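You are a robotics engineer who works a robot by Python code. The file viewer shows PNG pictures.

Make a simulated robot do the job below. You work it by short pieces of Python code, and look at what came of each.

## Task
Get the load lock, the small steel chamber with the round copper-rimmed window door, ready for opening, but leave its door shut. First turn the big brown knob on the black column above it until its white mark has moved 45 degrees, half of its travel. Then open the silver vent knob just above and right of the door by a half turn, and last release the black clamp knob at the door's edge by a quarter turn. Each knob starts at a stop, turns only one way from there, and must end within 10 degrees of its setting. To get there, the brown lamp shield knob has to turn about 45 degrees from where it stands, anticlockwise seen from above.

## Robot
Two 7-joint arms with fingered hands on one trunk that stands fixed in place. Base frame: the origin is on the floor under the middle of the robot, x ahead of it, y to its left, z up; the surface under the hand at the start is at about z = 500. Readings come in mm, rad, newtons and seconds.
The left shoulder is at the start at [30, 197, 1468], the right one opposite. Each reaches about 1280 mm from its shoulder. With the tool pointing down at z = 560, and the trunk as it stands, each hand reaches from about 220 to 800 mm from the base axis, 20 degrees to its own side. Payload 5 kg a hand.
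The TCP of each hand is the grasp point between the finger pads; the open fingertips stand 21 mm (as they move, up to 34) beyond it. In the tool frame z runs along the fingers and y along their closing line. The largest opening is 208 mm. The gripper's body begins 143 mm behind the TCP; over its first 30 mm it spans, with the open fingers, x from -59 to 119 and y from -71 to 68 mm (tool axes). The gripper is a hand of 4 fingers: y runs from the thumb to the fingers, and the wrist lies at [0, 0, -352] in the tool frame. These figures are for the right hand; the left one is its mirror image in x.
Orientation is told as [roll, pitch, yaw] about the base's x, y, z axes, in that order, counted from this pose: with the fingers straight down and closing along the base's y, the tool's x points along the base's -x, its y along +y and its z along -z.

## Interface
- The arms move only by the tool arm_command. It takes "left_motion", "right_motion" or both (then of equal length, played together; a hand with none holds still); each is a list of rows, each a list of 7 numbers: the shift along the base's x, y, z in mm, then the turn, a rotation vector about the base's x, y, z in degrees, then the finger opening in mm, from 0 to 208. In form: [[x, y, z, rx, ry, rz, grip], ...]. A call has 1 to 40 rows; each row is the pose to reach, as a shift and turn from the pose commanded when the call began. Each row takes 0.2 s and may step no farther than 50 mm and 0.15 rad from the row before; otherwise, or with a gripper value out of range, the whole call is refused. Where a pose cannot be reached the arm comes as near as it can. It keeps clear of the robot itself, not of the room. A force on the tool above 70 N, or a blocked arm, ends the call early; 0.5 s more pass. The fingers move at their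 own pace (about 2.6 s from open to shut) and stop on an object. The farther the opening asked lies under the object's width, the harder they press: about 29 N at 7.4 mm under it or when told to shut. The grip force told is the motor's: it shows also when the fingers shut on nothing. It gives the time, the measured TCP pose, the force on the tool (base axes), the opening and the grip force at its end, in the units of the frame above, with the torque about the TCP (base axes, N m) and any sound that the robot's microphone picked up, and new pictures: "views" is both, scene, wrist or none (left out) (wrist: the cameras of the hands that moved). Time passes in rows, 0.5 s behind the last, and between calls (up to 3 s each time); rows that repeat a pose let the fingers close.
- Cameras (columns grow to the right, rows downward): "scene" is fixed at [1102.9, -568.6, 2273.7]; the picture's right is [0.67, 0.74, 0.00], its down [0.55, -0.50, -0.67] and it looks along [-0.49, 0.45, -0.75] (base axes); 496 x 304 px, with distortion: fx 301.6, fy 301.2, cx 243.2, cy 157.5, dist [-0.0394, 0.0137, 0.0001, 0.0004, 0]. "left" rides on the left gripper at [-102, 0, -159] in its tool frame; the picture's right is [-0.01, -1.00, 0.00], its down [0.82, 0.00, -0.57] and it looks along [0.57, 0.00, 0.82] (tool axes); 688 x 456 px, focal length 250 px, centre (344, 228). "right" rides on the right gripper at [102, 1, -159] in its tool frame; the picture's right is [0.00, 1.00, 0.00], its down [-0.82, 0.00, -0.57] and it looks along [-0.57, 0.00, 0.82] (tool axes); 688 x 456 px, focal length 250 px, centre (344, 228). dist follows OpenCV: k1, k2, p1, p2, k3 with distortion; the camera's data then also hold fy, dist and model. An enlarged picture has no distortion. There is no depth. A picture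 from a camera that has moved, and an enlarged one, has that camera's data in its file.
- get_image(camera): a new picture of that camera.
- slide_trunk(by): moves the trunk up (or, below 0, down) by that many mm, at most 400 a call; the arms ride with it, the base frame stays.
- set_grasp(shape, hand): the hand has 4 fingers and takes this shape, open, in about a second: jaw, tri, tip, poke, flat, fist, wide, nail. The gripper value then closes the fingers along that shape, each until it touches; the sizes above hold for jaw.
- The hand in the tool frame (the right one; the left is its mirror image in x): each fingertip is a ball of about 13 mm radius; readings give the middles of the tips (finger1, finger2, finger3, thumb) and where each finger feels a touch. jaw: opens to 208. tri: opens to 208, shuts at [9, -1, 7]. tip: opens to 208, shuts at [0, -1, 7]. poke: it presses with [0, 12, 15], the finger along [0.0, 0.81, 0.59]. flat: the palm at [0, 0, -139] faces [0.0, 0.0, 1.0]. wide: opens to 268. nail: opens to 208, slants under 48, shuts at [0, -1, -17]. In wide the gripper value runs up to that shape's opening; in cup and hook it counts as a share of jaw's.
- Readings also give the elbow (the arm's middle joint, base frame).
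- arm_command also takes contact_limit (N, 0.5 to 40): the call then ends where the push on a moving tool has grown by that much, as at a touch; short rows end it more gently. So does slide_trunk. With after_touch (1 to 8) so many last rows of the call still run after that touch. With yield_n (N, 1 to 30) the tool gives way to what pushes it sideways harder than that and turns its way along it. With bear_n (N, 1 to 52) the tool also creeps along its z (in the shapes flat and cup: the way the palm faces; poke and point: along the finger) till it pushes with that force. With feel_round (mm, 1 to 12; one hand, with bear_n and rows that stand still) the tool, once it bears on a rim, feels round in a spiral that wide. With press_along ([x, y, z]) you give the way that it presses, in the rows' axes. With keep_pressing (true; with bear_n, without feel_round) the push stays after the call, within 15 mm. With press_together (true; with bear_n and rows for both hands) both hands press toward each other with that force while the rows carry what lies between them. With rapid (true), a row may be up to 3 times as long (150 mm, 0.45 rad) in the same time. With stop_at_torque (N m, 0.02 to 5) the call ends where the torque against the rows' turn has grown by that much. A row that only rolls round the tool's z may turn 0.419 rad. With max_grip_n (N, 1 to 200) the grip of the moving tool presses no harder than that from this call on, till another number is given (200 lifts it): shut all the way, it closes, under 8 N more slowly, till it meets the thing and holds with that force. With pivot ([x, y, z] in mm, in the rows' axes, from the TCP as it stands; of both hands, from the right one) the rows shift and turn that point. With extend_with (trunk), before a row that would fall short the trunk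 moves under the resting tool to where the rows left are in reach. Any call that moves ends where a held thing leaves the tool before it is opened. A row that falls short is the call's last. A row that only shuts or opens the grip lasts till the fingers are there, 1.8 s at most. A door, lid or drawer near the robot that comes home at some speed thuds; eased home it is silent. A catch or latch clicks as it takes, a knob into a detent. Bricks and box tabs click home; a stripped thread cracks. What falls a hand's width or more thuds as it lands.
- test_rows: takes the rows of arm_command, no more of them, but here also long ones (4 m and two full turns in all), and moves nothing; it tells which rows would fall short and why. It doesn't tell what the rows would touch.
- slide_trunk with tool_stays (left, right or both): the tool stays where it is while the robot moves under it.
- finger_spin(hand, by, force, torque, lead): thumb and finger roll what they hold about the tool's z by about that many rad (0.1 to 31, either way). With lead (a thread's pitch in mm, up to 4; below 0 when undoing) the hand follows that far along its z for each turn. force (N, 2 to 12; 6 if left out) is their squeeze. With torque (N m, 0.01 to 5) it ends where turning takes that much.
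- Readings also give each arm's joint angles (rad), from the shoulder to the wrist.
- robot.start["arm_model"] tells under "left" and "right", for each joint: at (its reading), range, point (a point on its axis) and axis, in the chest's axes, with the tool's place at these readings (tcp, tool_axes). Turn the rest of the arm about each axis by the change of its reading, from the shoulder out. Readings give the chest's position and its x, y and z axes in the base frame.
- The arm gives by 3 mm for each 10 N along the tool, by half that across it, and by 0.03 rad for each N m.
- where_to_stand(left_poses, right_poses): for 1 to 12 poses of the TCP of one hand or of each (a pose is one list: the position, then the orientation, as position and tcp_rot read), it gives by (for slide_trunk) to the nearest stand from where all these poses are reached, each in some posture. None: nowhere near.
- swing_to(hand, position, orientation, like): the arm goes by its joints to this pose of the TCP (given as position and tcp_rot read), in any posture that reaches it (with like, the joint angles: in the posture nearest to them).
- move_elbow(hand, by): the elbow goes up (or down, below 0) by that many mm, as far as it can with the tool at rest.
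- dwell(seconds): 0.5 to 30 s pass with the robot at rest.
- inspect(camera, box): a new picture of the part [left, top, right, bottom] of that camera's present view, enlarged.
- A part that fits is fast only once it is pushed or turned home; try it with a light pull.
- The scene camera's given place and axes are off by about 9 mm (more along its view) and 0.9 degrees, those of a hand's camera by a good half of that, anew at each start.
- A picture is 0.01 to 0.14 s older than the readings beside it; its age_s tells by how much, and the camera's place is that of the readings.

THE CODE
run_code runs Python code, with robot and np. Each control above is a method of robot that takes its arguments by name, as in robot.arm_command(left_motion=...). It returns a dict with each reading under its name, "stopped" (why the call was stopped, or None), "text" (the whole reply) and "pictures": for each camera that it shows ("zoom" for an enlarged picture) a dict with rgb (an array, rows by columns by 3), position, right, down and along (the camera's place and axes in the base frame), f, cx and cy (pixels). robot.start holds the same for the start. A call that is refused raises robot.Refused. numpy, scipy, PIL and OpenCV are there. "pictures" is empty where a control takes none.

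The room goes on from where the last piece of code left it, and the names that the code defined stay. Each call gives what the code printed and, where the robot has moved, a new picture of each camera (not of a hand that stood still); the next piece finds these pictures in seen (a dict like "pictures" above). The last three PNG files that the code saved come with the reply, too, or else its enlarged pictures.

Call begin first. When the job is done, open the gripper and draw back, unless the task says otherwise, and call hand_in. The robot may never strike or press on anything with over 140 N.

Request:
begin()

```text
The code runs in /workdir/runs/start0.
t: 0.0
left_position: [450.9, 51.1, 1801.4]
left_tcp_rot: [-0.001, 0.002, 0.0]
left_contact_force: [0.0, -1.0, 0.1]
left_moment: [0.02, 0.0, -0.03]
left_gripper_width: 207.8
left_grasp_force: 0.1
left_shape: jaw
left_fingertips: [[-36.9, 117.2, 8.2], [-0.2, 116.8, 8.6], [36.7, 116.7, 8.3], [0.2, -120.7, 6.2]]
left_joint angles: [-0.682, 0.194, 0.063, 1.161, -0.297, 2.012, 2.218]
left_elbow: [133.2, 274.9, 1933.3]
right_position: [532.1, -380.3, 1755.9]
right_tcp_rot: [0.002, 0.002, 0.001]
right_contact_force: [0.4, -0.5, -0.4]
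right_moment: [0.0, -0.02, 0.03]
right_gripper_width: 208.1
right_grasp_force: 0.0
right_shape: jaw
right_fingertips: [[37.0, 116.0, 9.0], [-0.3, 116.3, 9.1], [-37.4, 116.3, 8.5], [0.1, -119.2, 6.3]]
right_joint angles: [-0.009, 0.124, 0.112, 1.084, -0.389, 1.95, -1.595]
right_elbow: [133.3, -351.6, 1908.6]
trunk travel left (down, up): [-320.0, 170.0]
chest position: [3.9, -0.8, 1466.2]
chest axes: [[1.0, 0.0002, -0.0026], [-0.0002, 1.0, 0.0008], [0.0026, -0.0008, 1.0]]
at 0 s; pictures: scene, right, left
```

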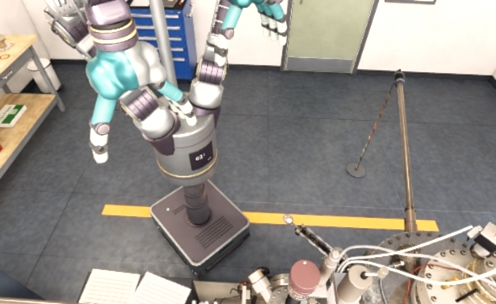

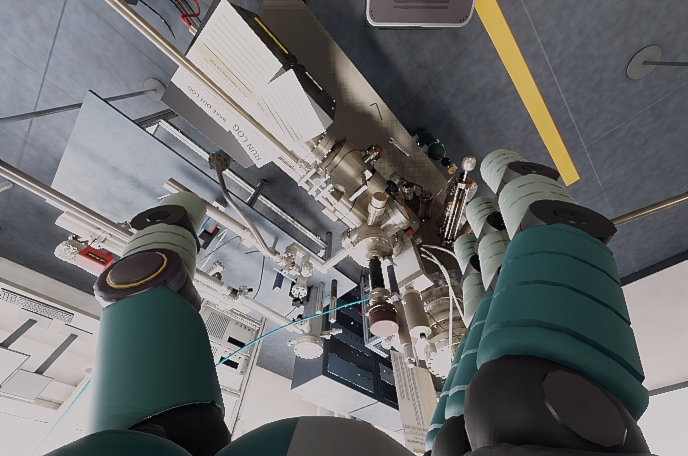

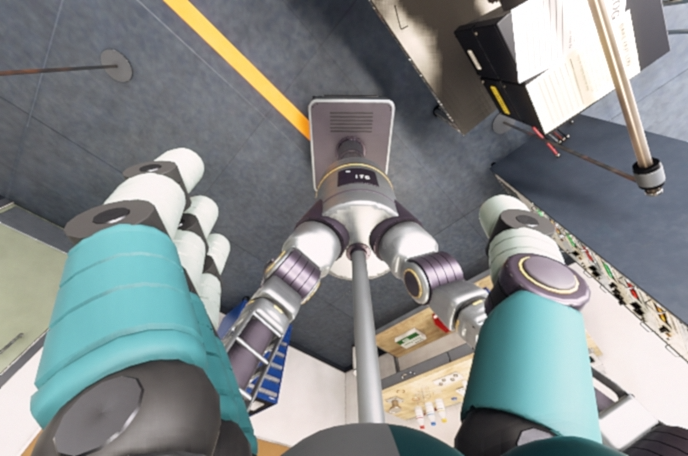

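```python
import numpy as np, json
from PIL import Image
s=robot.start
print(s.keys())
for k,p in s['pictures'].items():
    print(k,{a:(b if a!='rgb' else b.shape) for a,b in p.items()})
print(json.dumps(s['arm_model'],default=lambda x:x.tolist()))
r=robot.inspect(camera='right',box=[270,110,490,370])
print({a:(b if a!='rgb' else b.shape) for a,b in r['pictures']['zoom'].items()})
r2=robot.inspect(camera='scene',box=[220,200,400,304])
```

```text
dict_keys(['stopped', 'text', 't', 'left_position', 'left_tcp_rot', 'left_contact_force', 'left_moment', 'left_gripper_width', 'left_grasp_force', 'left_shape', 'left_fingertips', 'left_joint angles', 'left_elbow', 'right_position', 'right_tcp_rot', 'right_contact_force', 'right_moment', 'right_gripper_width', 'right_grasp_force', 'right_shape', 'right_fingertips', 'right_joint angles', 'right_elbow', 'trunk travel left (down, up)', 'chest position', 'chest axes', 'pictures', 'arm_model'])
scene {'position': array([1102.9, -568.6, 2273.7]), 'right': array([0.6737, 0.739 , 0.    ]), 'down': array([ 0.5512, -0.5025, -0.6661]), 'along': array([-0.4923,  0.4488, -0.7458]), 'f': 301.6, 'cx': 243.2, 'cy': 157.5, 'fy': 301.2, 'dist': array([-0.0394,  0.0137,  0.0001,  0.0004,  0.    ]), 'model': 'radial', 'age_s': 0.042, 'rgb': (304, 496, 3)}
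right {'position': array([ 430. , -380.5, 1914.2]), 'right': array([0.0058, 1.    , 0.0018]), 'down': array([ 0.821 , -0.0059,  0.5709]), 'along': array([ 0.5709, -0.0018, -0.821 ]), 'f': 250.3, 'cx': 344.0, 'cy': 228.0, 'age_s': 0.034, 'rgb': (456, 688, 3)}
left {'position': array([ 551.9,   53.1, 1961.6]), 'right': array([ 0.0041, -1.    , -0.0018]), 'down': array([-0.82  , -0.0043,  0.5724]), 'along': array([-0.5724, -0.0009, -0.82  ]), 'f': 250.3, 'cx': 344.0, 'cy': 228.0, 'age_s': 0.022, 'rgb': (456, 688, 3)}
{"left": {"at": [-0.68242, 0.19356, 0.06196, 1.16082, -0.29706, 2.01167, 2.21814], "range": [[-2.25147, 2.25147], [-1.46608, 2.05949], [-2.56563, 2.56563], [0.03491, 2.56563], [-2.86234, 2.86234], [-2.00713, 2.00713], [-3.00197, 3.00197]], "point": [[26.6, 136.9, -165.5], [26.1, 198.1, 1.6], [47.2, 230.2, 139.9], [127.4, 275.2, 464.8], [222.5, 218.9, 562.8], [438.6, 55.2, 692.1], [438.9, 55.1, 622.1]], "axis": [[-0.0025, 0.3437, 0.9391], [0.6314, 0.7288, -0.2651], [-0.1468, -0.2233, -0.9636], [0.6774, 0.6872, -0.2624], [-0.7196, 0.5449, -0.4304], [0.603, 0.7977, 0.0018], [-0.0042, 0.0009, 1.0]], "slides": [false, false, false, false, false, false, false], "tcp": [440.1, 54.9, 339.9], "tool_axes": [[-1.0, -0.0001, -0.0042], [-0.0001, 1.0, -0.0009], [0.0042, -0.0009, -1.0]]}, "right": {"at": [-0.00785, 0.12357, 0.11118, 1.08367, -0.38991, 1.94883, -1.59541], "range": [[-2.25147, 2.25147], [-1.46608, 2.05949], [-2.56563, 2.56563], [0.03491, 2.56563], [-2.86234, 2.86234], [-2.00713, 2.00713], [-3.00197, 3.00197]], "point": [[26.6, -134.7, -165.3], [26.1, -195.6, 2.0], [43.5, -244.2, 135.9], [126.4, -351.0, 445.3], [242.2, -370.2, 535.0], [520.7, -377.1, 647.0], [521.0, -377.1, 577.0]], "axis": [[0.0025, 0.3421, -0.9397], [-0.0088, 0.9396, 0.3421], [0.1209, -0.3386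, 0.9332], [-0.1188, 0.9283, 0.3522], [0.9275, -0.0229, 0.3731], [0.0248, 0.9997, -0.0005], [0.0043, -0.0006, -1.0]], "slides": [false, false, false, false, false, false, false], "tcp": [522.2, -377.3, 294.9], "tool_axes": [[-1.0, 0.0002, -0.0043], [0.0002, 1.0, -0.0006], [0.0043, -0.0006, -1.0]]}}
{'position': array([ 430. , -380.5, 1914.2]), 'right': array([0.0058, 1.    , 0.0018]), 'down': array([ 0.821 , -0.0059,  0.5709]), 'along': array([ 0.5709, -0.0018, -0.821 ]), 'f': 439.0, 'cx': 280.9, 'cy': 207.0, 'age_s': 0.034, 'rgb': (456, 688, 3)}
at 0 s; pictures: 002_zoom.png, 003_zoom.png
```

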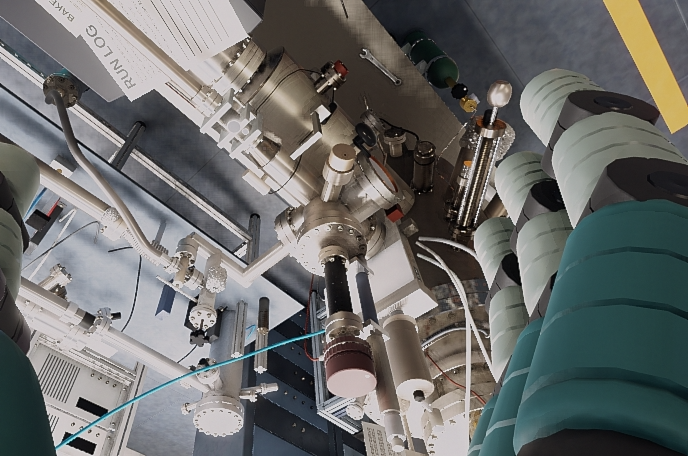

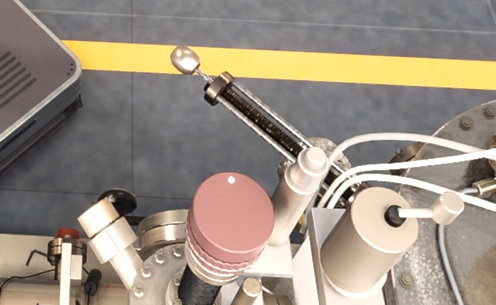

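```python
import cv2
from scipy.spatial.transform import Rotation as Rot
np.set_printoptions(precision=3,suppress=True,linewidth=160)
def ray(p,u,v):
    fy=p.get('fy',p['f'])
    x=(u-p['cx'])/p['f']; y=(v-p['cy'])/fy
    if 'dist' in p and p['dist'] is not None:
        K=np.array([[p['f'],0,p['cx']],[0,fy,p['cy']],[0,0,1]])
        x,y=cv2.undistortPoints(np.array([[[u,v]]],float),K,np.array(p['dist']))[0,0]
    d=np.array(p['along'])+x*np.array(p['right'])+y*np.array(p['down'])
    return np.array(p['position'],float),d/np.linalg.norm(d)
def tri(*rays):
    A=np.zeros((3,3));b=np.zeros(3)
    for o,d in rays:
        M=np.eye(3)-np.outer(d,d);A+=M;b+=M@o
    X=np.linalg.solve(A,b)
    return X,[round(float(np.linalg.norm(np.cross(X-o,d))),1) for o,d in rays]
def proj(p,X):
    d=np.array(X,float)-p['position']
    z=d@p['along']
    return np.array([p['cx']+p['f']*(d@p['right'])/z,p['cy']+p.get('fy',p['f'])*(d@p['down'])/z])
def zoom(cam,box):
    return robot.inspect(camera=cam,box=[int(b) for b in box])['pictures']['zoom']
Z0r=r['pictures']['zoom'];Z0s=r2['pictures']['zoom']
print(tri(ray(Z0r,351,382),ray(Z0s,233,209)))
print('vent',tri(ray(Z0r,342,152),ray(Z0s,95,215)))
print('ball',tri(ray(Z0r,499,94),ray(Z0s,184,59)))
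Z1=zoom('right',[340,170,440,270])
Z2=zoom('scene',[240,240,340,304])
```

```text
(array([1000.74 , -276.65 , 1540.034]), [5.6, 5.6])
vent (array([ 827.383, -261.734, 1158.894]), [1.9, 1.9])
ball (array([ 731.804,   33.051, 1109.018]), [0.1, 0.1])
at 0 s; pictures: 004_zoom.png, 005_zoom.png
```

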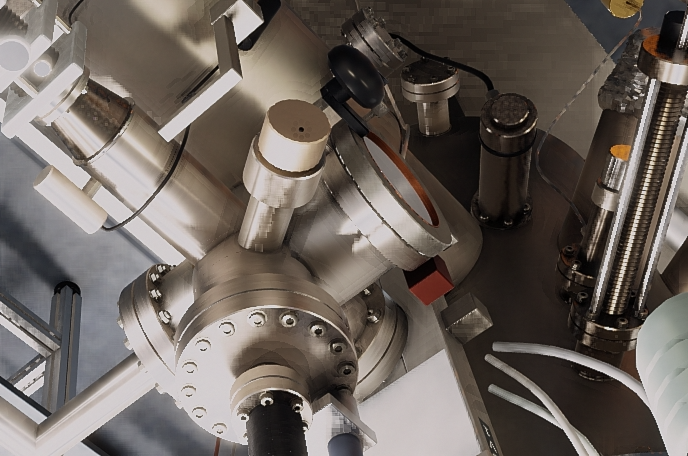

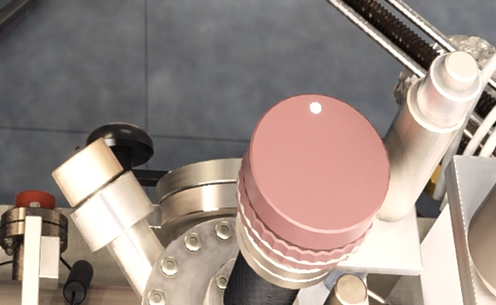

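```python
R0=np.diag([-1.,1,-1])
last=dict(robot.start)
def upd(r):
    for k,v in r.items():
        if k not in('pictures',): last[k]=v
    return r
def Rof(rot): return Rot.from_euler('xyz',rot).as_matrix()@R0
def rotof(R): return Rot.from_matrix(R@R0.T).as_euler('xyz')
def pose(h): return np.array(last[h+'_position'],float),Rof(last[h+'_tcp_rot'])
AM=robot.start['arm_model']
def fk(h,q,chest=None):
    m=AM[h];R=np.eye(3);t=np.zeros(3);pts=[];axs=[]
    for i in range(7):
        p=np.array(m['point'][i]);a=np.array(m['axis'][i]);a=a/np.linalg.norm(a)
        pts.append(R@p+t);axs.append(R@a)
        Ri=Rot.from_rotvec(a*(q[i]-m['at'][i])).as_matrix()
        t=R@(p-Ri@p)+t;R=R@Ri
    c=np.array(last['chest position']) if chest is None else np.array(chest)
    C=np.array(last['chest axes']).T
    return C@(R@np.array(m['tcp'])+t)+c, C@R@np.array(m['tool_axes']).T, np.array([C@p+c for p in pts]), np.array([C@a for a in axs])
def brief(r,h):
    print('stopped:',r.get('stopped'),'t',r.get('t'))
    for k in ['position','tcp_rot','contact_force','moment','gripper_width','grasp_force','joint angles','elbow']:
        print('  ',h,k,r.get(h+'_'+k),end=';')
    print(' chest',r.get('chest position'))
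def rows_to(h,P,R,grip=None,step=40,astep=0.12,P0=None,R0_=None):
    p0,r0=pose(h)
    if grip is None: grip=G[h]
    dp=np.array(P)-p0; rv=Rot.from_matrix(R@r0.T).as_rotvec()
    n=int(max(1,np.ceil(np.linalg.norm(dp)/step),np.ceil(np.linalg.norm(rv)/astep)))
    return [list(dp*(i/n))+list(np.degrees(rv)*(i/n))+[grip] for i in range(1,n+1)]
G={'left':208,'right':208}
def cmd(h,rows,**kw):
    rows=[[float(x) for x in r_] for r_ in rows]
    r=upd(robot.arm_command(**{h+'_motion':rows},**kw)); G[h]=rows[-1][6]
    return r
def test(h,rows):
    return robot.test_rows(**{h+'_motion':[[float(x) for x in r_] for r_ in rows]})['text']
for h in('left','right'):
    P,R,pts,ax=fk(h,last[h+'_joint angles']);print(P,rotof(R));print(pts)
rows=[[0,0,0,0,0,-21*i,208] for i in range(1,11)]
print(test('left',rows))
r=cmd('left',rows);brief(r,'left')
```

```text
[ 444.717   53.63  1804.82 ] [ 0.    -0.001 -0.001]
[[  30.042  136.238 1300.74 ]
 [  29.965  197.304 1467.891]
 [  51.473  229.265 1606.16 ]
 [ 132.617  273.923 1930.874]
 [ 227.974  217.466 2028.534]
 [ 444.363   53.507 2157.024]
 [ 444.435   53.491 2087.023]]
[ 526.777 -376.923 1759.436] [ 0.001 -0.001  0.002]
[[  30.097 -135.362 1300.723]
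 [  30.044 -196.396 1467.976]
 [  47.863 -245.078 1601.792]
 [ 131.719 -351.972 1910.903]
 [ 247.8   -370.981 2000.281]
 [ 526.611 -377.333 2111.54 ]
 [ 526.645 -377.212 2041.539]]
every row is in reach
left fingertips at the last pose, as now bent (base frame): [[357.0, -29.0, 1795.0], [389.0, -48.0, 1795.0], [421.0, -66.0, 1795.0], [508.0, 157.0, 1797.0]]
stopped: None t 2.7
   left position [450.7, 51.3, 1801.1];   left tcp_rot [0.001, -0.007, 2.613];   left contact_force [-0.1, 0.0, 0.3];   left moment [0.02, 0.02, 0.03];   left gripper_width 207.8;   left grasp_force 0.0;   left joint angles [-0.637, 0.195, 0.119, 1.161, -0.305, 2.018, -1.442];   left elbow [134.5, 277.3, 1932.9]; chest [3.9, -0.9, 1466.3]
at 3 s; pictures: scene, left
```

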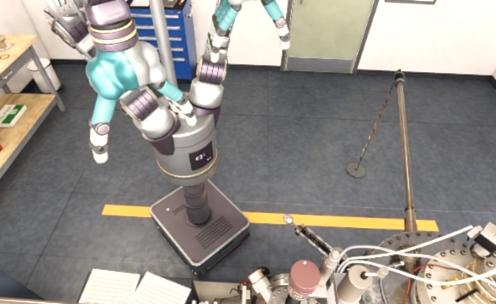

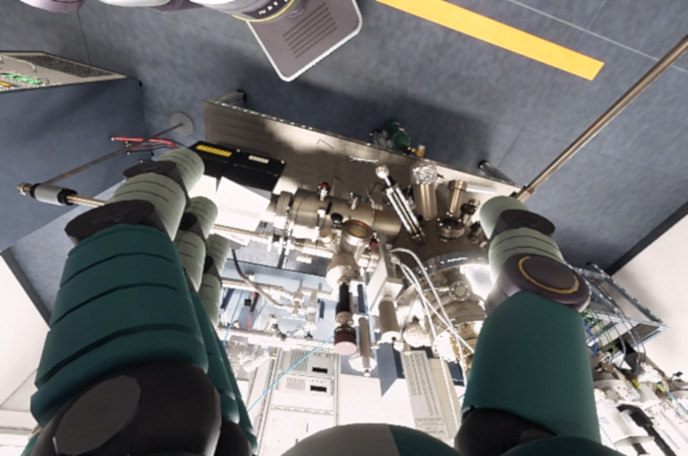

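```python
PL1=seen['left']
def show(p,name,flip=False,scale=1):
    im=Image.fromarray(p['rgb'])
    if flip: im=im.rotate(180)
    if scale!=1: im=im.resize((int(im.width*scale),int(im.height*scale)),Image.LANCZOS)
    im.save(name)
Z3=zoom('left',[230,150,490,380])
Z4=zoom('left',[290,200,410,280])
Z5=zoom('left',[290,280,410,360])
```

```text
at 3 s; pictures: 009_zoom.png, 010_zoom.png, 011_zoom.png
```

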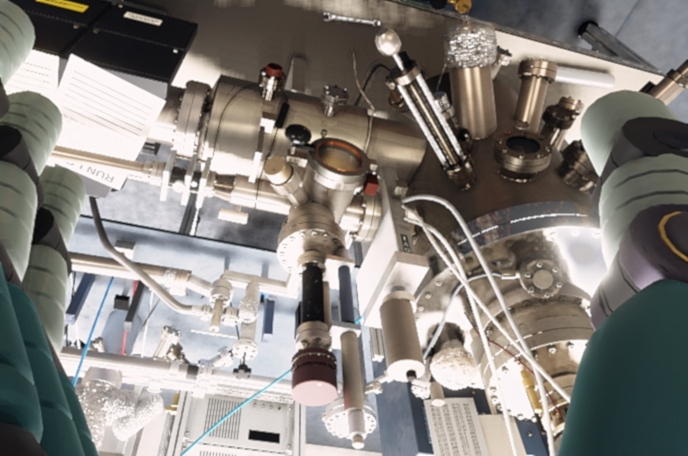

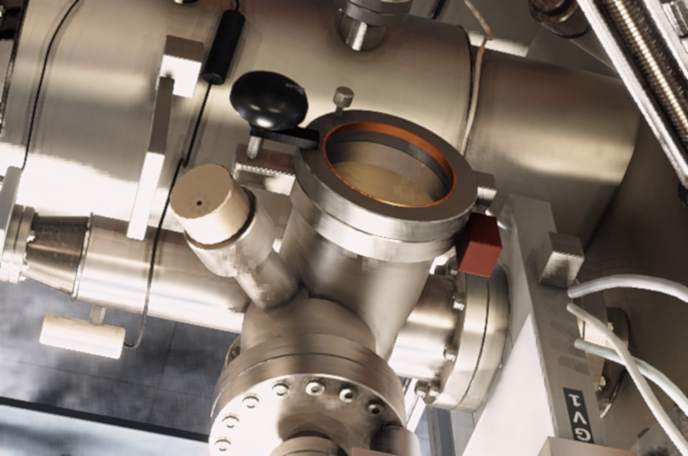

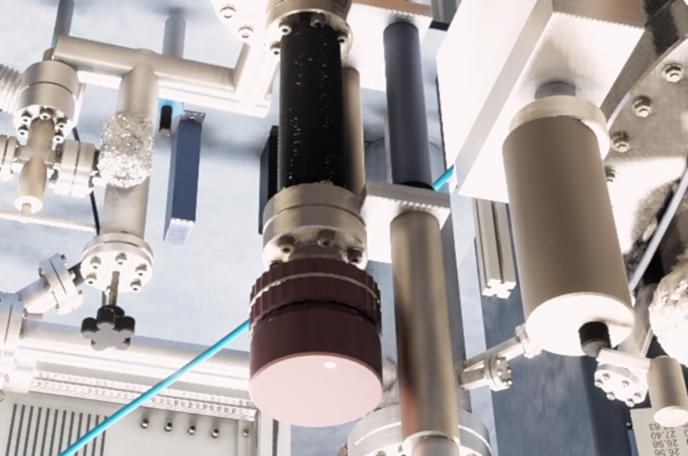

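```python
print('brown top',tri(ray(Z5,316,388),ray(Z2,320,163),ray(Z0r,351,382)))
print('mark',tri(ray(Z5,330,365),ray(Z2,315,107)))
print('vent top',tri(ray(Z4,204,193),ray(Z1,298,120)))
print('vent dot',tri(ray(Z4,199,203),ray(Z1,301,129)))
print('black',tri(ray(Z4,269,98),ray(Z1,356,76),ray(Z2,120,143)))
print('window',tri(ray(Z4,389,165),ray(Z1,403,178)))
print('red',tri(ray(Z4,480,258),ray(Z1,432,288)))
print('rod top',tri(ray(Z3,357,443),ray(Z2,460,67),ray(Z0r,397,446)))
print('ball',tri(ray(Z3,388,41),ray(Z0r,499,94),ray(Z0s,184,59)))
print('GV top',tri(ray(Z5,578,322),ray(Z0s,384,221),ray(Z0r,415,388)))
print('GV crank',tri(ray(Z5,672,418),ray(Z0s,449,204)))
print('vent base',tri(ray(Z4,277,297),ray(Z1,262,243)))
```

```text
brown top (array([1007.045, -271.76 , 1533.059]), [7.7, 5.1, 8.8])
mark (array([ 984.061, -246.004, 1536.658]), [4.2, 4.2])
vent top (array([ 837.806, -256.537, 1138.436]), [1.3, 1.3])
vent dot (array([ 834.763, -256.704, 1155.848]), [0.0, 0.0])
black (array([ 821.243, -200.374, 1085.873]), [6.4, 6.2, 4.9])
window (array([ 928.509, -151.429, 1068.692]), [0.6, 0.6])
red (array([1017.711, -121.721, 1104.974]), [1.6, 1.6])
rod top (array([1033.879, -217.016, 1611.285]), [7.5, 5.5, 9.5])
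ball (array([ 731.796,   46.204, 1090.05 ]), [7.3, 7.9, 6.9])
GV top (array([1101.956, -149.783, 1481.054]), [7.3, 4.7, 8.1])
GV crank (array([1131.544, -112.33 , 1530.201]), [5.5, 5.5])
vent base (array([ 968.433, -273.721, 1109.206]), [0.1, 0.1])
at 3 s; pictures: none, as the robot has not moved
```

```python
PL0=robot.start['pictures']['left'];PR0=robot.start['pictures']['right'];PS0=robot.start['pictures']['scene']
print('rod end',tri(ray(PL0,655,191),ray(PL1,22,189)))
print('table corner',tri(ray(PL0,462,133),ray(PL1,205,102)))
print('rod2 end', tri(ray(PS0,400,75),ray(PL0,0,73)))
from scipy.optimize import least_squares
def ik(h,P,R,q0,chest=None,w=0.002,qref=None,elbow=None,we=0.0):
    lo,hi=np.array(AM[h]['range']).T
    qref=np.array(q0) if qref is None else np.array(qref)
    def f(q):
        p,r,pts,_=fk(h,q,chest)
        e=[(p-P)/100,Rot.from_matrix(r@R.T).as_rotvec()*3,w*(q-qref)]
        if elbow is not None: e.append(we*(pts[3]-elbow)/100)
        return np.concatenate(e)
    s=least_squares(f,np.clip(q0,lo+0.03,hi-0.03),bounds=(lo+0.02,hi-0.02))
    p,r,pts,_=fk(h,s.x,chest)
    return s.x,np.linalg.norm(p-P),np.degrees(np.linalg.norm(Rot.from_matrix(r@R.T).as_rotvec())),pts
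def toolR(h,heading,pitch,roll=0):
    # z along heading (deg), pitched down by pitch; roll=0: camera on top
    a,b=np.radians([heading,pitch])
    z=np.array([np.cos(a)*np.cos(b),np.sin(a)*np.cos(b),-np.sin(b)])
    up=np.array([np.cos(a)*np.sin(b),np.sin(a)*np.sin(b),np.cos(b)])
    x=up if h=='right' else -up
    y=np.cross(z,x)
    R=np.array([x,y,z]).T
    return Rot.from_rotvec(z*np.radians(roll)).as_matrix()@R
def sols(h,P,R,n=20,chest=None,seed=0):
    rng=np.random.default_rng(seed);lo,hi=np.array(AM[h]['range']).T;out=[]
    for i in range(n):
        q0=np.array(last[h+'_joint angles']) if i==0 else rng.uniform(lo,hi)*0.8
        q,e,a,pts=ik(h,np.array(P,float),R,q0,chest)
        if e<2 and a<1: out.append((q,pts))
    return out
for P,R in [((620,0,1300),toolR('left',-40,10)),((620,0,1350),toolR('left',-40,30))]:
    print(P,rotof(R))
    for q,pts in sols('left',P,R,10): print(q,pts[3],pts[5])
```

```text
rod end (array([  111.692, -1172.46 ,  1076.612]), [7.7, 7.7])
table corner (array([ 164.928, -651.791,  430.261]), [10.2, 10.2])
rod2 end (array([ 577.005,  920.476, 1328.052]), [104.2, 104.2])
(620, 0, 1300) [-0.    -1.396 -0.698]
(620, 0, 1350) [ 0.    -1.047 -0.698]
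[-0.761  0.339 -0.767  2.53   2.298  0.697 -1.348] [ 186.99   246.674 1919.33 ] [ 386.291  195.996 1526.107]
[-1.186  0.719 -1.329  2.53   2.161  1.064 -0.986] [ 189.975   51.738 1896.997] [ 386.283  195.995 1526.097]
[ 1.006  0.593  1.223  2.53  -2.808  0.433 -2.858] [ 213.947  531.833 1759.416] [ 386.326  196.029 1526.118]
[ 1.036  0.645  1.27   2.53  -2.708  0.454 -2.982] [ 217.231  546.42  1739.521] [ 386.329  196.033 1526.117]
[-0.289  0.26  -0.248  2.53  -0.718 -0.578  1.594] [ 189.635  317.792 1904.762] [ 386.31   196.054 1526.068]
[ 0.665  0.346  0.792  2.53  -0.29  -0.426  1.036] [ 199.057  435.799 1849.125] [ 386.294  196.044 1526.058]
[ 0.995  0.577  1.206  2.53  -2.842  0.427 -2.815] [ 212.914  526.863 1765.666] [ 386.326  196.027 1526.12 ]
[ 0.995  0.577  1.206  2.53  -2.842  0.427 -2.815] [ 212.914  526.864 1765.666] [ 386.326  196.027 1526.119]
[ 0.797  0.403  0.946  2.53  -0.132 -0.41   0.844] [ 202.444  463.316 1828.838] [ 386.289  196.038 1526.056]
at 3 s; pictures: none, as the robot has not moved
```

```python
for P,R in [((780,-340,1600),toolR('right',15,15)),((1005,-272,1520),toolR('right',15,15)),((1005,-272,1520),toolR('right',60,15)),((1005,-272,1520),toolR('right',60,0))]:
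    print(P,rotof(R))
    for q,pts in sols('right',P,R,10): print(q,pts[3],pts[5])
```

```text
(780, -340, 1600) [-0.     1.309 -2.88 ]
[ 0.214  0.    -0.109  2.109  1.898  0.477 -0.892] [  71.002 -373.489 1912.692] [ 451.472 -428.029 1691.092]
[-0.535  0.    -0.858  2.109  1.898  0.477 -0.892] [  71.039 -373.387 1912.73 ] [ 451.472 -428.029 1691.093]
[ 1.733  0.482  1.731  2.109 -2.783  0.102 -2.778] [  37.266 -549.317 1793.869] [ 451.492 -428.037 1691.156]
[ 1.725  0.504  1.739  2.109 -2.592  0.113 -2.982] [  37.516 -556.161 1786.29 ] [ 451.495 -428.045 1691.16 ]
[-0.213  0.    -0.536  2.109 -1.243 -0.477  2.249] [  71.024 -373.435 1912.712] [ 451.502 -428.083 1691.146]
[ 0.882  0.     0.56   2.109  1.898  0.477 -0.892] [  70.973 -373.569 1912.663] [ 451.473 -428.03  1691.094]
[-1.411 -0.487 -1.409  2.109 -2.734  0.104 -2.83 ] [  37.33  -551.003 1792.11 ] [ 451.492 -428.038 1691.158]
[-1.417 -0.504 -1.403  2.109 -2.592  0.113 -2.982] [  37.537 -556.224 1786.301] [ 451.494 -428.044 1691.159]
[-1.407 -0.476 -1.413  2.109 -2.842  0.1   -2.715] [  37.245 -547.451 1795.954] [ 451.491 -428.035 1691.156]
[-0.538  1.572 -2.281  2.109 -0.55  -1.985 -2.982] [ 457.582   -1.852 1568.035] [ 451.495 -428.045 1691.159]
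(1005, -272, 1520) [-0.     1.309 -2.88 ]
[-0.055  0.508 -0.291  1.67   2.178  0.471 -1.001] [ 299.104 -330.808 1842.566] [ 676.472 -360.026 1611.096]
[ 0.778  0.659  0.893  1.669  0.149 -0.185  0.547] [ 277.624 -505.335 1740.111] [ 676.485 -360.08  1611.087]
[ 0.83   0.705  0.989  1.669 -2.746  0.202 -2.897] [ 277.89  -520.84  1721.163] [ 676.493 -360.041 1611.157]
[ 0.845  0.72   1.017  1.669 -2.679  0.21  -2.982] [ 278.103 -525.432 1714.953] [ 676.495 -360.045 1611.16 ]
[ 0.147  0.493 -0.018  1.669 -0.915 -0.386  1.99 ] [ 291.408 -371.201 1831.181] [ 676.501 -360.09  1611.138]
[ 0.659  0.588  0.699  1.669 -0.321 -0.195  1.116] [ 278.642 -474.705 1770.53 ] [ 676.493 -360.095 1611.103]
[ 0.81   0.686  0.951  1.67  -2.842  0.193 -2.778] [ 277.705 -514.628 1729.105] [ 676.492 -360.036 1611.157]
[ 0.81   0.686  0.951  1.669 -2.842  0.193 -2.778] [ 277.705 -514.633 1729.1  ] [ 676.492 -360.036 1611.157]
[ 0.81   0.686  0.951  1.669 -2.842  0.193 -2.778] [ 277.705 -514.626 1729.108] [ 676.492 -360.037 1611.157]
[-0.582  1.596 -2.     1.669 -0.462 -1.43  -2.982] [ 451.501   17.802 1552.447] [ 676.495 -360.045 1611.159]
(1005, -272, 1520) [ 0.     1.309 -2.094]
[ 0.47   0.971  0.354  0.668  0.703  1.253 -0.043] [ 409.352 -442.729 1629.873] [ 834.966 -566.568 1611.078]
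[ 0.074  1.087 -1.004  0.668  1.86   1.624 -0.154] [ 460.508 -329.746 1634.283] [ 834.963 -566.566 1611.079]
[ 0.227  0.976 -0.399  0.668 -1.802 -1.438  2.982] [ 434.034 -380.83  1651.091] [ 834.978 -566.549 1611.158]
[ 0.691  1.269  1.602  0.668 -0.574  1.228  0.365] [ 409.266 -487.598 1514.295] [ 834.981 -566.575 1611.082]
[ 0.201  0.986 -0.486  0.668 -1.73  -1.463  2.977] [ 437.563 -373.312 1650.683] [ 834.979 -566.55  1611.158]
solution.py:74: UserWarning: Gimbal lock detected. Setting third angle to zero since it is not possible to uniquely determine all angles.
(1005, -272, 1520) [2.094 1.571 0.   ]
[ 0.565  1.035  0.461  0.76   0.907  1.236 -0.25 ] [ 404.473 -470.334 1592.581] [ 828.967 -576.941 1519.946]
[ 0.118  1.12  -0.878  0.76   2.026  1.668 -0.295] [ 465.583 -339.419 1611.463] [ 828.966 -576.941 1519.947]
[ 0.372  1.004 -0.082  0.76  -1.778 -1.4    2.813] [ 426.103 -421.013 1621.089] [ 828.983 -576.95  1520.027]
[ 0.768  1.42   1.748  0.759 -0.485  1.137  0.24 ] [ 398.811 -502.989 1440.459] [ 828.985 -576.951 1519.947]
[ 0.312  1.012 -0.25   0.76  -1.642 -1.455  2.805] [ 433.96  -404.053 1624.457] [ 828.983 -576.95  1520.027]
[ 0.099  1.572 -2.18   0.759  0.264 -1.874 -2.982] [ 502.63  -282.008 1462.11 ] [ 828.967 -576.941 1520.028]
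at 3 s; pictures: none, as the robot has not moved
```

```python
def path(h,q1,n=10):
    q0=np.array(last[h+'_joint angles'])
    for s in np.linspace(0,1,n+1):
        p,r,pts,_=fk(h,q0+(q1-q0)*s)
        print('%.1f'%s,'tcp',p.round(),'wrist',pts[5].round(),'elbow',pts[3].round(), 'y',r[:,1].round(2))
P=np.array([740,-400,1660.]);R=toolR('right',20,20)
q,e,a,pts=ik('right',P,R,[0.3,0.3,0.1,2.0,1.5,0.47,-0.6]);print(q,e,a);path('right',q)
```

```text
[ 0.438 -0.079 -0.007  1.924  1.186  0.63  -0.219] 0.00011100565508184878 4.844704679186862e-05
0.0 tcp [ 528. -378. 1759.] wrist [ 528. -379. 2111.] elbow [ 133. -352. 1911.] y [0. 1. 0.]
0.1 tcp [ 552. -345. 1732.] wrist [ 532. -394. 2080.] elbow [ 123. -357. 1911.] y [0.12 0.98 0.14]
0.2 tcp [ 575. -312. 1712.] wrist [ 533. -410. 2048.] elbow [ 114. -362. 1911.] y [0.26 0.92 0.3 ]
0.3 tcp [ 598. -282. 1701.] wrist [ 531. -426. 2015.] elbow [ 104. -365. 1912.] y [0.4  0.8  0.45]
0.4 tcp [ 622. -259. 1696.] wrist [ 526. -442. 1981.] elbow [  94. -368. 1912.] y [0.55 0.61 0.58]
0.5 tcp [ 648. -247. 1697.] wrist [ 517. -457. 1947.] elbow [  84. -369. 1913.] y [0.67 0.36 0.65]
0.6 tcp [ 675. -249. 1700.] wrist [ 505. -472. 1913.] elbow [  74. -370. 1914.] y [0.75 0.06 0.66]
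0.7 tcp [ 701. -265. 1702.] wrist [ 491. -485. 1879.] elbow [  64. -370. 1915.] y [ 0.77 -0.25  0.59]
0.8 tcp [ 723. -298. 1697.] wrist [ 473. -496. 1846.] elbow [  54. -368. 1916.] y [ 0.7  -0.55  0.45]
0.9 tcp [ 737. -344. 1684.] wrist [ 452. -506. 1813.] elbow [  44. -366. 1917.] y [ 0.56 -0.79  0.24]
1.0 tcp [ 740. -400. 1660.] wrist [ 429. -513. 1780.] elbow [  35. -364. 1918.] y [ 0.34 -0.94  0.  ]
at 3 s; pictures: none, as the robot has not moved
```

```python
def swing(h,P,R,q=None):
    kw={} if q is None else {'like':[float(x) for x in q]}
    r=upd(robot.swing_to(hand=h,position=[float(x) for x in P],orientation=[float(x) for x in rotof(R)],**kw));brief(r,h);return r
r=swing('right',P,R,q)
r=upd(robot.set_grasp(shape='tip',hand='right'));print(r['text'])
A1=robot.get_image(camera='right')['pictures']['right']
u=proj(A1,(1005,-272,1520));print(u)
A1z=zoom('right',[u[0]-75,u[1]-50,u[0]+75,u[1]+50])
```

```text
stopped: None t 7.0
   right position [740.7, -398.9, 1658.9];   right tcp_rot [-0.004, 1.225, -2.797];   right contact_force [-0.8, 0.3, 0.5];   right moment [-0.02, -0.01, -0.05];   right gripper_width 208.1;   right grasp_force 0.0;   right joint angles [0.433, -0.091, -0.007, 1.934, 1.187, 0.627, -0.215];   right elbow [29.3, -362.4, 1917.1]; chest [3.0, -2.7, 1467.0]
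t: 7.9
left_position: [450.0, 51.1, 1801.4]
left_tcp_rot: [-0.003, -0.003, 2.62]
left_contact_force: [0.9, 0.3, -0.2]
left_moment: [0.02, 0.0, 0.02]
left_gripper_width: 207.8
left_grasp_force: 0.0
left_shape: jaw
left_fingertips: [[-36.9, 117.2, 8.2], [-0.2, 116.8, 8.6], [36.7, 116.7, 8.3], [0.2, -120.7, 6.2]]
left_joint angles: [-0.639, 0.197, 0.119, 1.159, -0.307, 2.018, -1.436]
left_elbow: [139.4, 275.9, 1929.4]
right_position: [740.8, -399.4, 1659.0]
right_tcp_rot: [-0.002, 1.223, -2.795]
right_contact_force: [0.5, 0.5, 0.1]
right_moment: [0.03, 0.01, -0.03]
right_gripper_width: 208.1
right_grasp_force: 0.1
right_shape: tip
right_fingertips: [[36.7, 165.2, -20.0], [0.1, 117.2, 8.1], [-36.9, 164.5, -20.6], [0.1, -120.2, 5.4]]
right_joint angles: [0.433, -0.091, -0.007, 1.932, 1.187, 0.627, -0.215]
right_elbow: [29.3, -362.4, 1917.1]
trunk travel left (down, up): [-320.0, 170.0]
chest position: [3.2, -2.9, 1467.0]
chest axes: [[1.0, 0.0, -0.0024], [0.0, 1.0, 0.0012], [0.0024, -0.0012, 1.0]]
[327.89  140.464]
at 8 s; pictures: scene, right, 015_zoom.png
```

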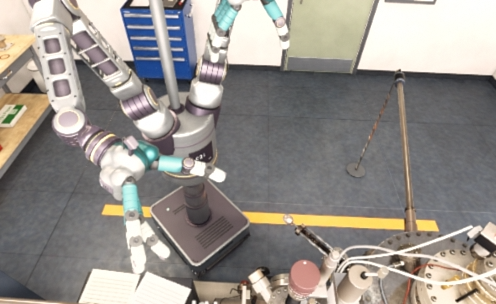

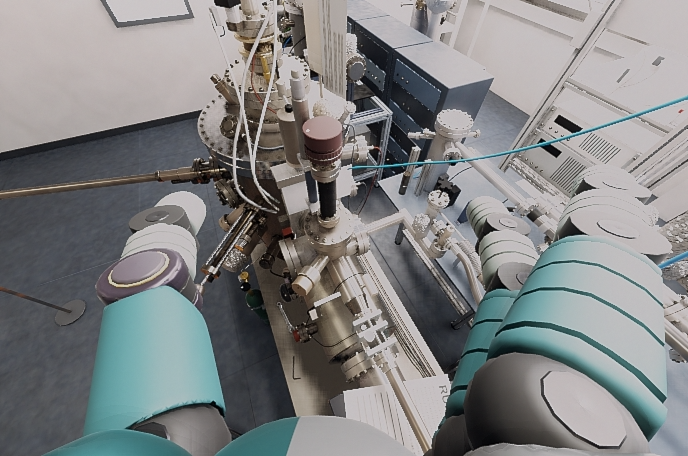

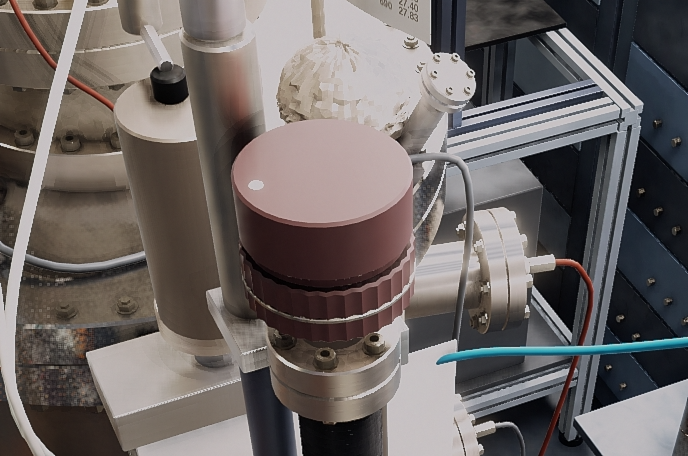

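```python
def go(h,P,R,grip=None,step=40,astep=0.12,**kw):
    rows=rows_to(h,P,R,grip,step,astep)
    r=cmd(h,rows,**kw);brief(r,h);return r
def look(h,X,half=(75,50)):
    p=robot.get_image(camera=h)['pictures'][h]
    u=proj(p,X)
    l=np.clip(u[0]-half[0],0,688-2*half[0]);t=np.clip(u[1]-half[1],0,456-2*half[1])
    return p,zoom(h,[l,t,l+2*half[0],t+2*half[1]])
A1v=zoom('right',[260,230,380,310])
r=go('right',(820,-250,1640),toolR('right',-5,25),grip=130)
A2,A2z=look('right',(1005,-272,1520))
A2v=look('right',(860,-230,1110),(60,40))[1]
```

```text
stopped: None t 11.5
   right position [820.4, -247.8, 1641.8];   right tcp_rot [-0.002, 1.129, 3.051];   right contact_force [0.1, -0.5, -0.8];   right moment [0.07, 0.06, 0.08];   right gripper_width 129.4;   right grasp_force 0.0;   right joint angles [1.623, -0.384, 1.545, 1.993, 1.283, 0.002, 0.326];   right elbow [83.1, -182.4, 1943.0]; chest [4.8, -0.4, 1464.9]
at 12 s; pictures: scene, right, 017_zoom.png, 020_zoom.png, 022_zoom.png
```

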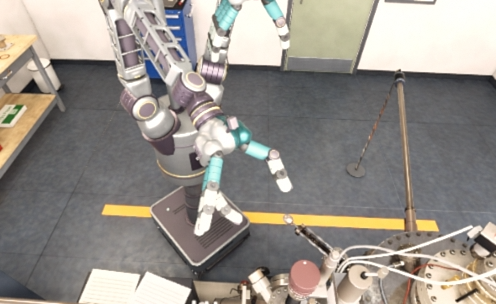

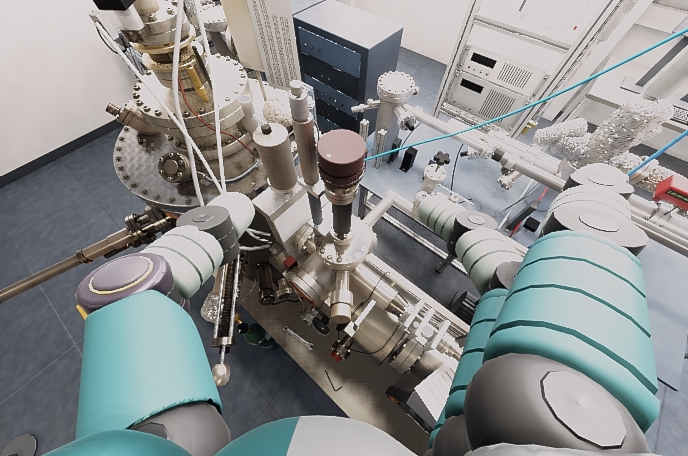

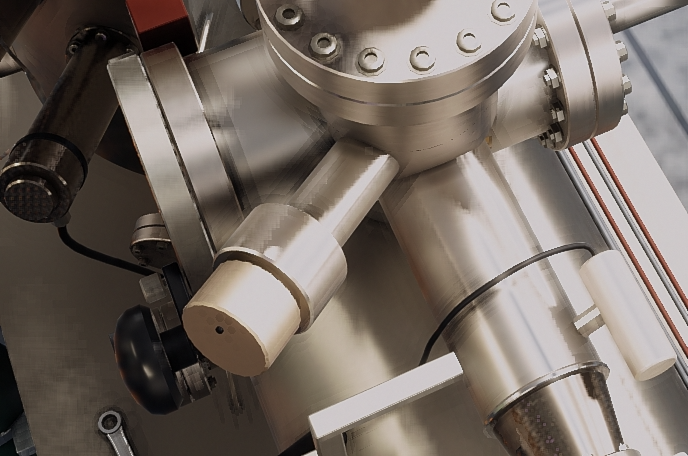

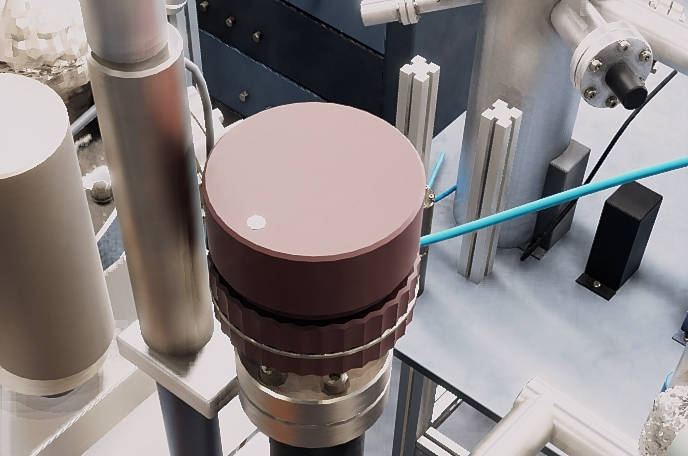

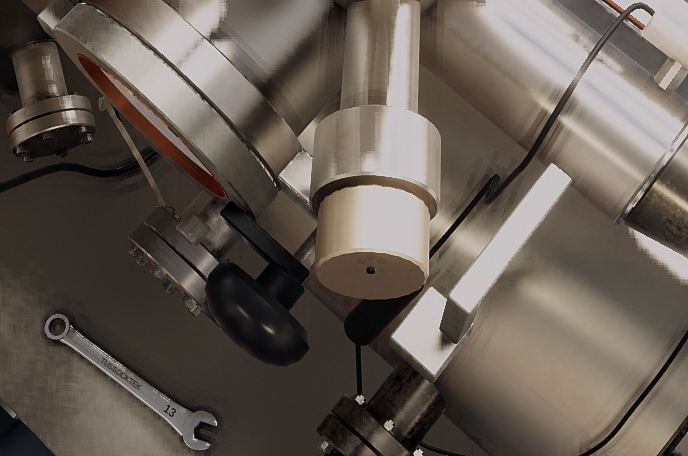

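```python
P=np.array([850,-420,1620.]);R=toolR('right',42,20)
rows=rows_to('right',P,R,130);print(test('right',rows))
print('mark',tri(ray(A1z,256,185),ray(A2z,256,222)))
print('cable',[proj(A2,ray(A1,520,150)[0]+t*ray(A1,520,150)[1]).round() for t in (300,400,500,600,700,800,900,1000)])
print([(ray(A1,520,150)[0]+t*ray(A1,520,150)[1]).round() for t in (300,400,500,600,700,800,900,1000)])
```

```text
right hand would fall short: row 5, 6, 7 (row 5: joint 1 at its end (1 is at the shoulder); short by 26.0 mm and 0.122 rad; another posture of the arm reaches the last pose; with extend_with the robot looks for a place from which the rows are in reach)
right fingertips at the last pose, as now bent (base frame): [[955.0, -545.0, 1660.0], [906.0, -475.0, 1617.0], [936.0, -562.0, 1590.0], [799.0, -359.0, 1617.0]]
mark (array([ 986.434, -242.184, 1545.657]), [0.3, 0.3])
cable [array([662., 128.]), array([591., 117.]), array([551., 111.]), array([525., 107.]), array([508., 105.]), array([495., 103.]), array([485., 101.]), array([477., 100.])]
[array([ 875., -529., 1657.]), array([ 956., -559., 1606.]), array([1037., -589., 1556.]), array([1118., -619., 1505.]), array([1198., -649., 1454.]), array([1279., -679., 1403.]), array([1360., -709., 1352.]), array([1441., -739., 1302.])]
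at 12 s; pictures: scene
```

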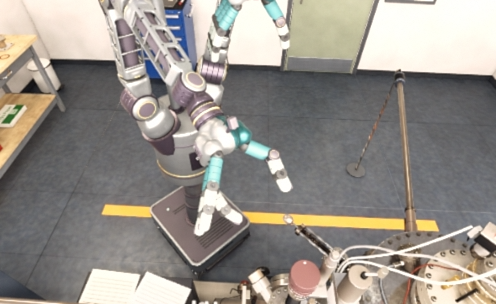

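```python
def curve_tri(pa,uv,pb,poly):
    o,d=ray(pa,*uv);poly=np.array(poly,float);best=None
    for t in np.arange(200,2000,3.):
        u=proj(pb,o+t*d)
        for a,b in zip(poly[:-1],poly[1:]):
            s=np.clip((u-a)@(b-a)/((b-a)@(b-a)),0,1);e=np.linalg.norm(a+s*(b-a)-u)
            if best is None or e<best[0]:best=(e,o+t*d)
    return best
for uv in [(360,167),(400,165),(450,162),(520,150),(600,127),(680,100)]:
    print(uv,curve_tri(A1,uv,A2,[(350,163),(367,159),(410,146),(500,108),(600,68),(688,32)]))
P=np.array([840,-420,1630.]);R=toolR('right',42,20)
q,e,a,pts=ik('right',P,R,[0.7,0.4,0.3,1.5,0.7,0.8,0.1]);print(q,e,a);path('right',q)
```

```text
(360, 167) (np.float64(3.76771539659707), array([1169.515, -292.552, 1326.247]))
(400, 165) (np.float64(0.07777424935288871), array([1185.493, -400.412, 1351.242]))
(450, 162) (np.float64(0.02120286333679374), array([1211.138, -522.497, 1375.129]))
(520, 150) (np.float64(0.012059269554328652), array([1196.683, -648.414, 1454.988]))
(600, 127) (np.float64(0.03898982182687795), array([1115.605, -702.844, 1571.912]))
(680, 100) (np.float64(2.597849406224125), array([1067.687, -729.068, 1643.864]))
[ 0.798  0.371  0.394  1.351  0.841  1.03  -0.094] 2.739316872294518e-05 1.362825684244014e-05
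0.0 tcp [ 817. -247. 1646.] wrist [ 500. -219. 1796.] elbow [  83. -183. 1944.] y [-0.09 -1.    0.  ]
0.1 tcp [ 823. -260. 1702.] wrist [ 496. -264. 1833.] elbow [  69. -220. 1945.] y [-0.   -1.   -0.03]
0.2 tcp [ 825. -279. 1746.] wrist [ 494. -313. 1860.] elbow [  61. -259. 1942.] y [ 0.08 -1.   -0.05]
0.3 tcp [ 825. -303. 1777.] wrist [ 493. -364. 1876.] elbow [  59. -296. 1936.] y [ 0.16 -0.98 -0.06]
0.4 tcp [ 825. -329. 1794.] wrist [ 496. -416. 1882.] elbow [  62. -333. 1926.] y [ 0.24 -0.97 -0.06]
0.5 tcp [ 826. -355. 1796.] wrist [ 502. -466. 1878.] elbow [  72. -367. 1914.] y [ 0.31 -0.95 -0.05]
0.6 tcp [ 829. -379. 1784.] wrist [ 513. -513. 1864.] elbow [  86. -398. 1899.] y [ 0.38 -0.92 -0.04]
0.7 tcp [ 832. -398. 1759.] wrist [ 528. -555. 1843.] elbow [ 106. -424. 1883.] y [ 0.45 -0.89 -0.03]
0.8 tcp [ 836. -412. 1724.] wrist [ 547. -591. 1816.] elbow [ 131. -447. 1864.] y [ 0.52 -0.85 -0.02]
0.9 tcp [ 839. -419. 1680.] wrist [ 569. -620. 1784.] elbow [ 159. -463. 1845.] y [ 0.6  -0.8  -0.01]
1.0 tcp [ 840. -420. 1630.] wrist [ 594. -641. 1750.] elbow [ 190. -474. 1825.] y [ 0.67 -0.74  0.  ]
at 12 s; pictures: none, as the robot has not moved
```

```python
r=swing('right',P,R,q)
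A3,A3z=look('right',(1005,-272,1520))
A3v=look('right',(860,-230,1110),(60,40))[1]
```

```text
stopped: None t 15.3
   right position [840.0, -419.3, 1629.1];   right tcp_rot [-0.007, 1.221, -2.412];   right contact_force [-0.4, -0.4, 0.2];   right moment [0.02, 0.05, 0.0];   right gripper_width 129.5;   right grasp_force 0.1;   right joint angles [0.798, 0.36, 0.394, 1.365, 0.848, 1.03, -0.099];   right elbow [184.2, -473.7, 1830.9]; chest [4.2, -1.5, 1467.4]
at 15 s; pictures: scene, right, 028_zoom.png, 030_zoom.png
```

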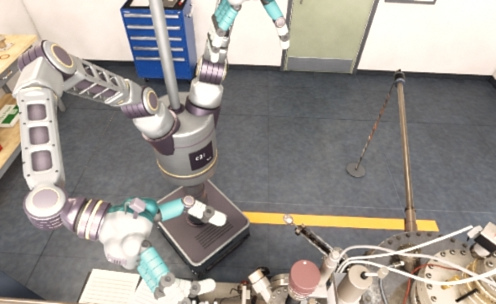

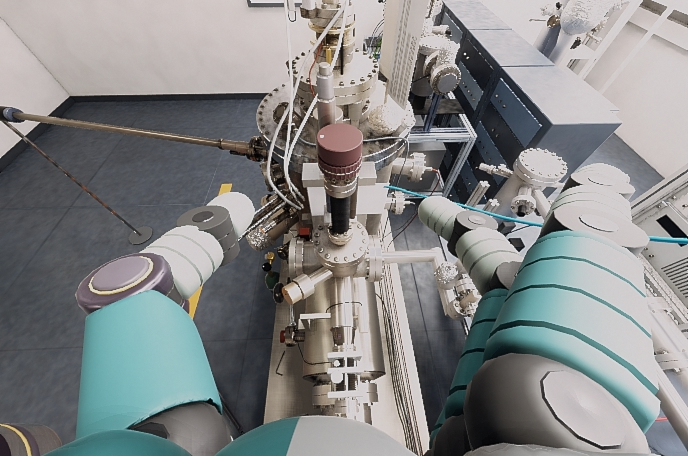

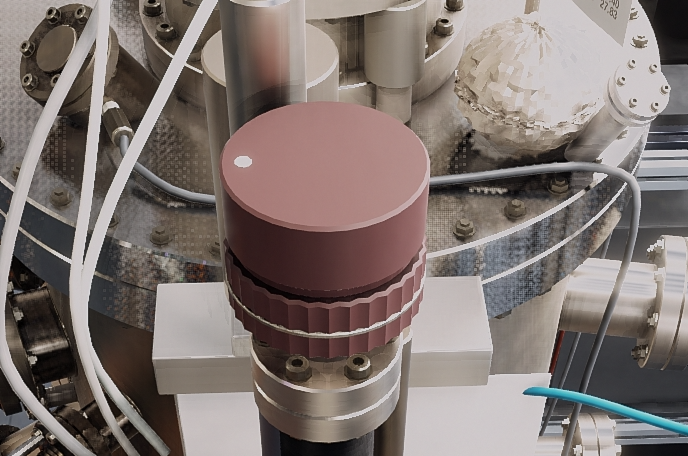

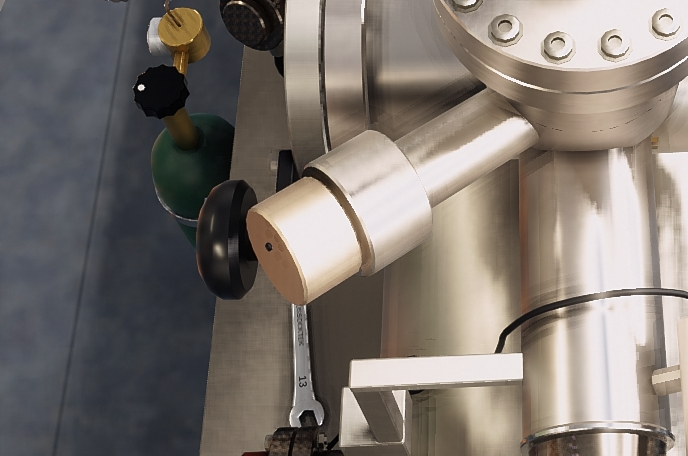

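```python
print('mark',tri(ray(A1z,256,185),ray(A2z,256,222),ray(A3z,243,161)))
print('ctr',tri(ray(A1z,322,169),ray(A2z,314,175),ray(A3z,326.5,160)))
def onplane(p,u,v,X0,n):
    o,d=ray(p,u,v);n=np.array(n,float);return o+d*((np.array(X0)-o)@n)/(d@n)
def circ(C,n,rad,k=72):
    n=np.array(n,float);n/=np.linalg.norm(n);a=np.cross(n,[0.3,0.2,1.]);a/=np.linalg.norm(a);b=np.cross(n,a)
    t=np.linspace(0,2*np.pi,k);return np.array(C)+rad*(np.outer(np.cos(t),a)+np.outer(np.sin(t),b))
def overlay(p,curves,name,scale=1):
    im=np.ascontiguousarray(p['rgb']).copy()
    if scale!=1: im=cv2.resize(im,None,fx=scale,fy=scale,interpolation=cv2.INTER_CUBIC)
    for c in curves:
        pts=np.array([(proj(p,x)+0.5)*scale-0.5 for x in c])
        cv2.polylines(im,[(pts*16).astype(np.int32)],False,(0,255,0),1,cv2.LINE_AA,4)
    Image.fromarray(im).save(name)
obs=[(A1z,[(233,170),(411,170),(325,120),(322,222)]),(A2z,[(204,180),(424,176),(315,102),(313,256)]),(A3z,[(225,163),(428,163),(327,101),(326,224)])]
def f(x):
    return [np.linalg.norm(onplane(p,u,v,x[:3],(0,0,1))-x[:3])-x[3] for p,l in obs for u,v in l]
s=least_squares(f,[1005,-270,1545,35.]);print(s.x,s.fun)
KB=s.x[:3].copy()
for p,m in [(A1z,(256,185)),(A2z,(256,222)),(A3z,(243,161))]:
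    X=onplane(p,*m,KB,(0,0,1))-KB;print(X,np.degrees(np.arctan2(X[1],X[0])))
print('rod top',tri(ray(A1,297,72),ray(A2,296,85),ray(A3,324,67)))
for i,p in enumerate((A1z,A2z,A3z)):
    overlay(p,[circ(KB-[0,0,dz],(0,0,1),rr) for dz,rr in [(0,s.x[3]),(30,s.x[3]+1),(60,s.x[3]+2)]],'o%d.png'%i)
```

```text
mark (array([ 985.139, -242.431, 1545.874]), [0.9, 0.6, 1.4])
ctr (array([1005.511, -262.106, 1544.621]), [0.7, 0.5, 1.1])
[1005.597 -262.204 1544.684   35.033] [ 0.467  0.32   0.961 -1.563  0.57   0.05   0.358 -0.286  0.282 -0.591 -1.922  1.353]
[-17.457  20.809   0.   ] 129.9940296374347
[-18.505  20.084   0.   ] 132.6569258264671
[-21.188  20.007   0.   ] 136.64230535109692
rod top (array([1032.175, -209.605, 1620.196]), [2.3, 1.7, 1.8])
at 15 s; pictures: o0.png, o1.png, o2.png
```

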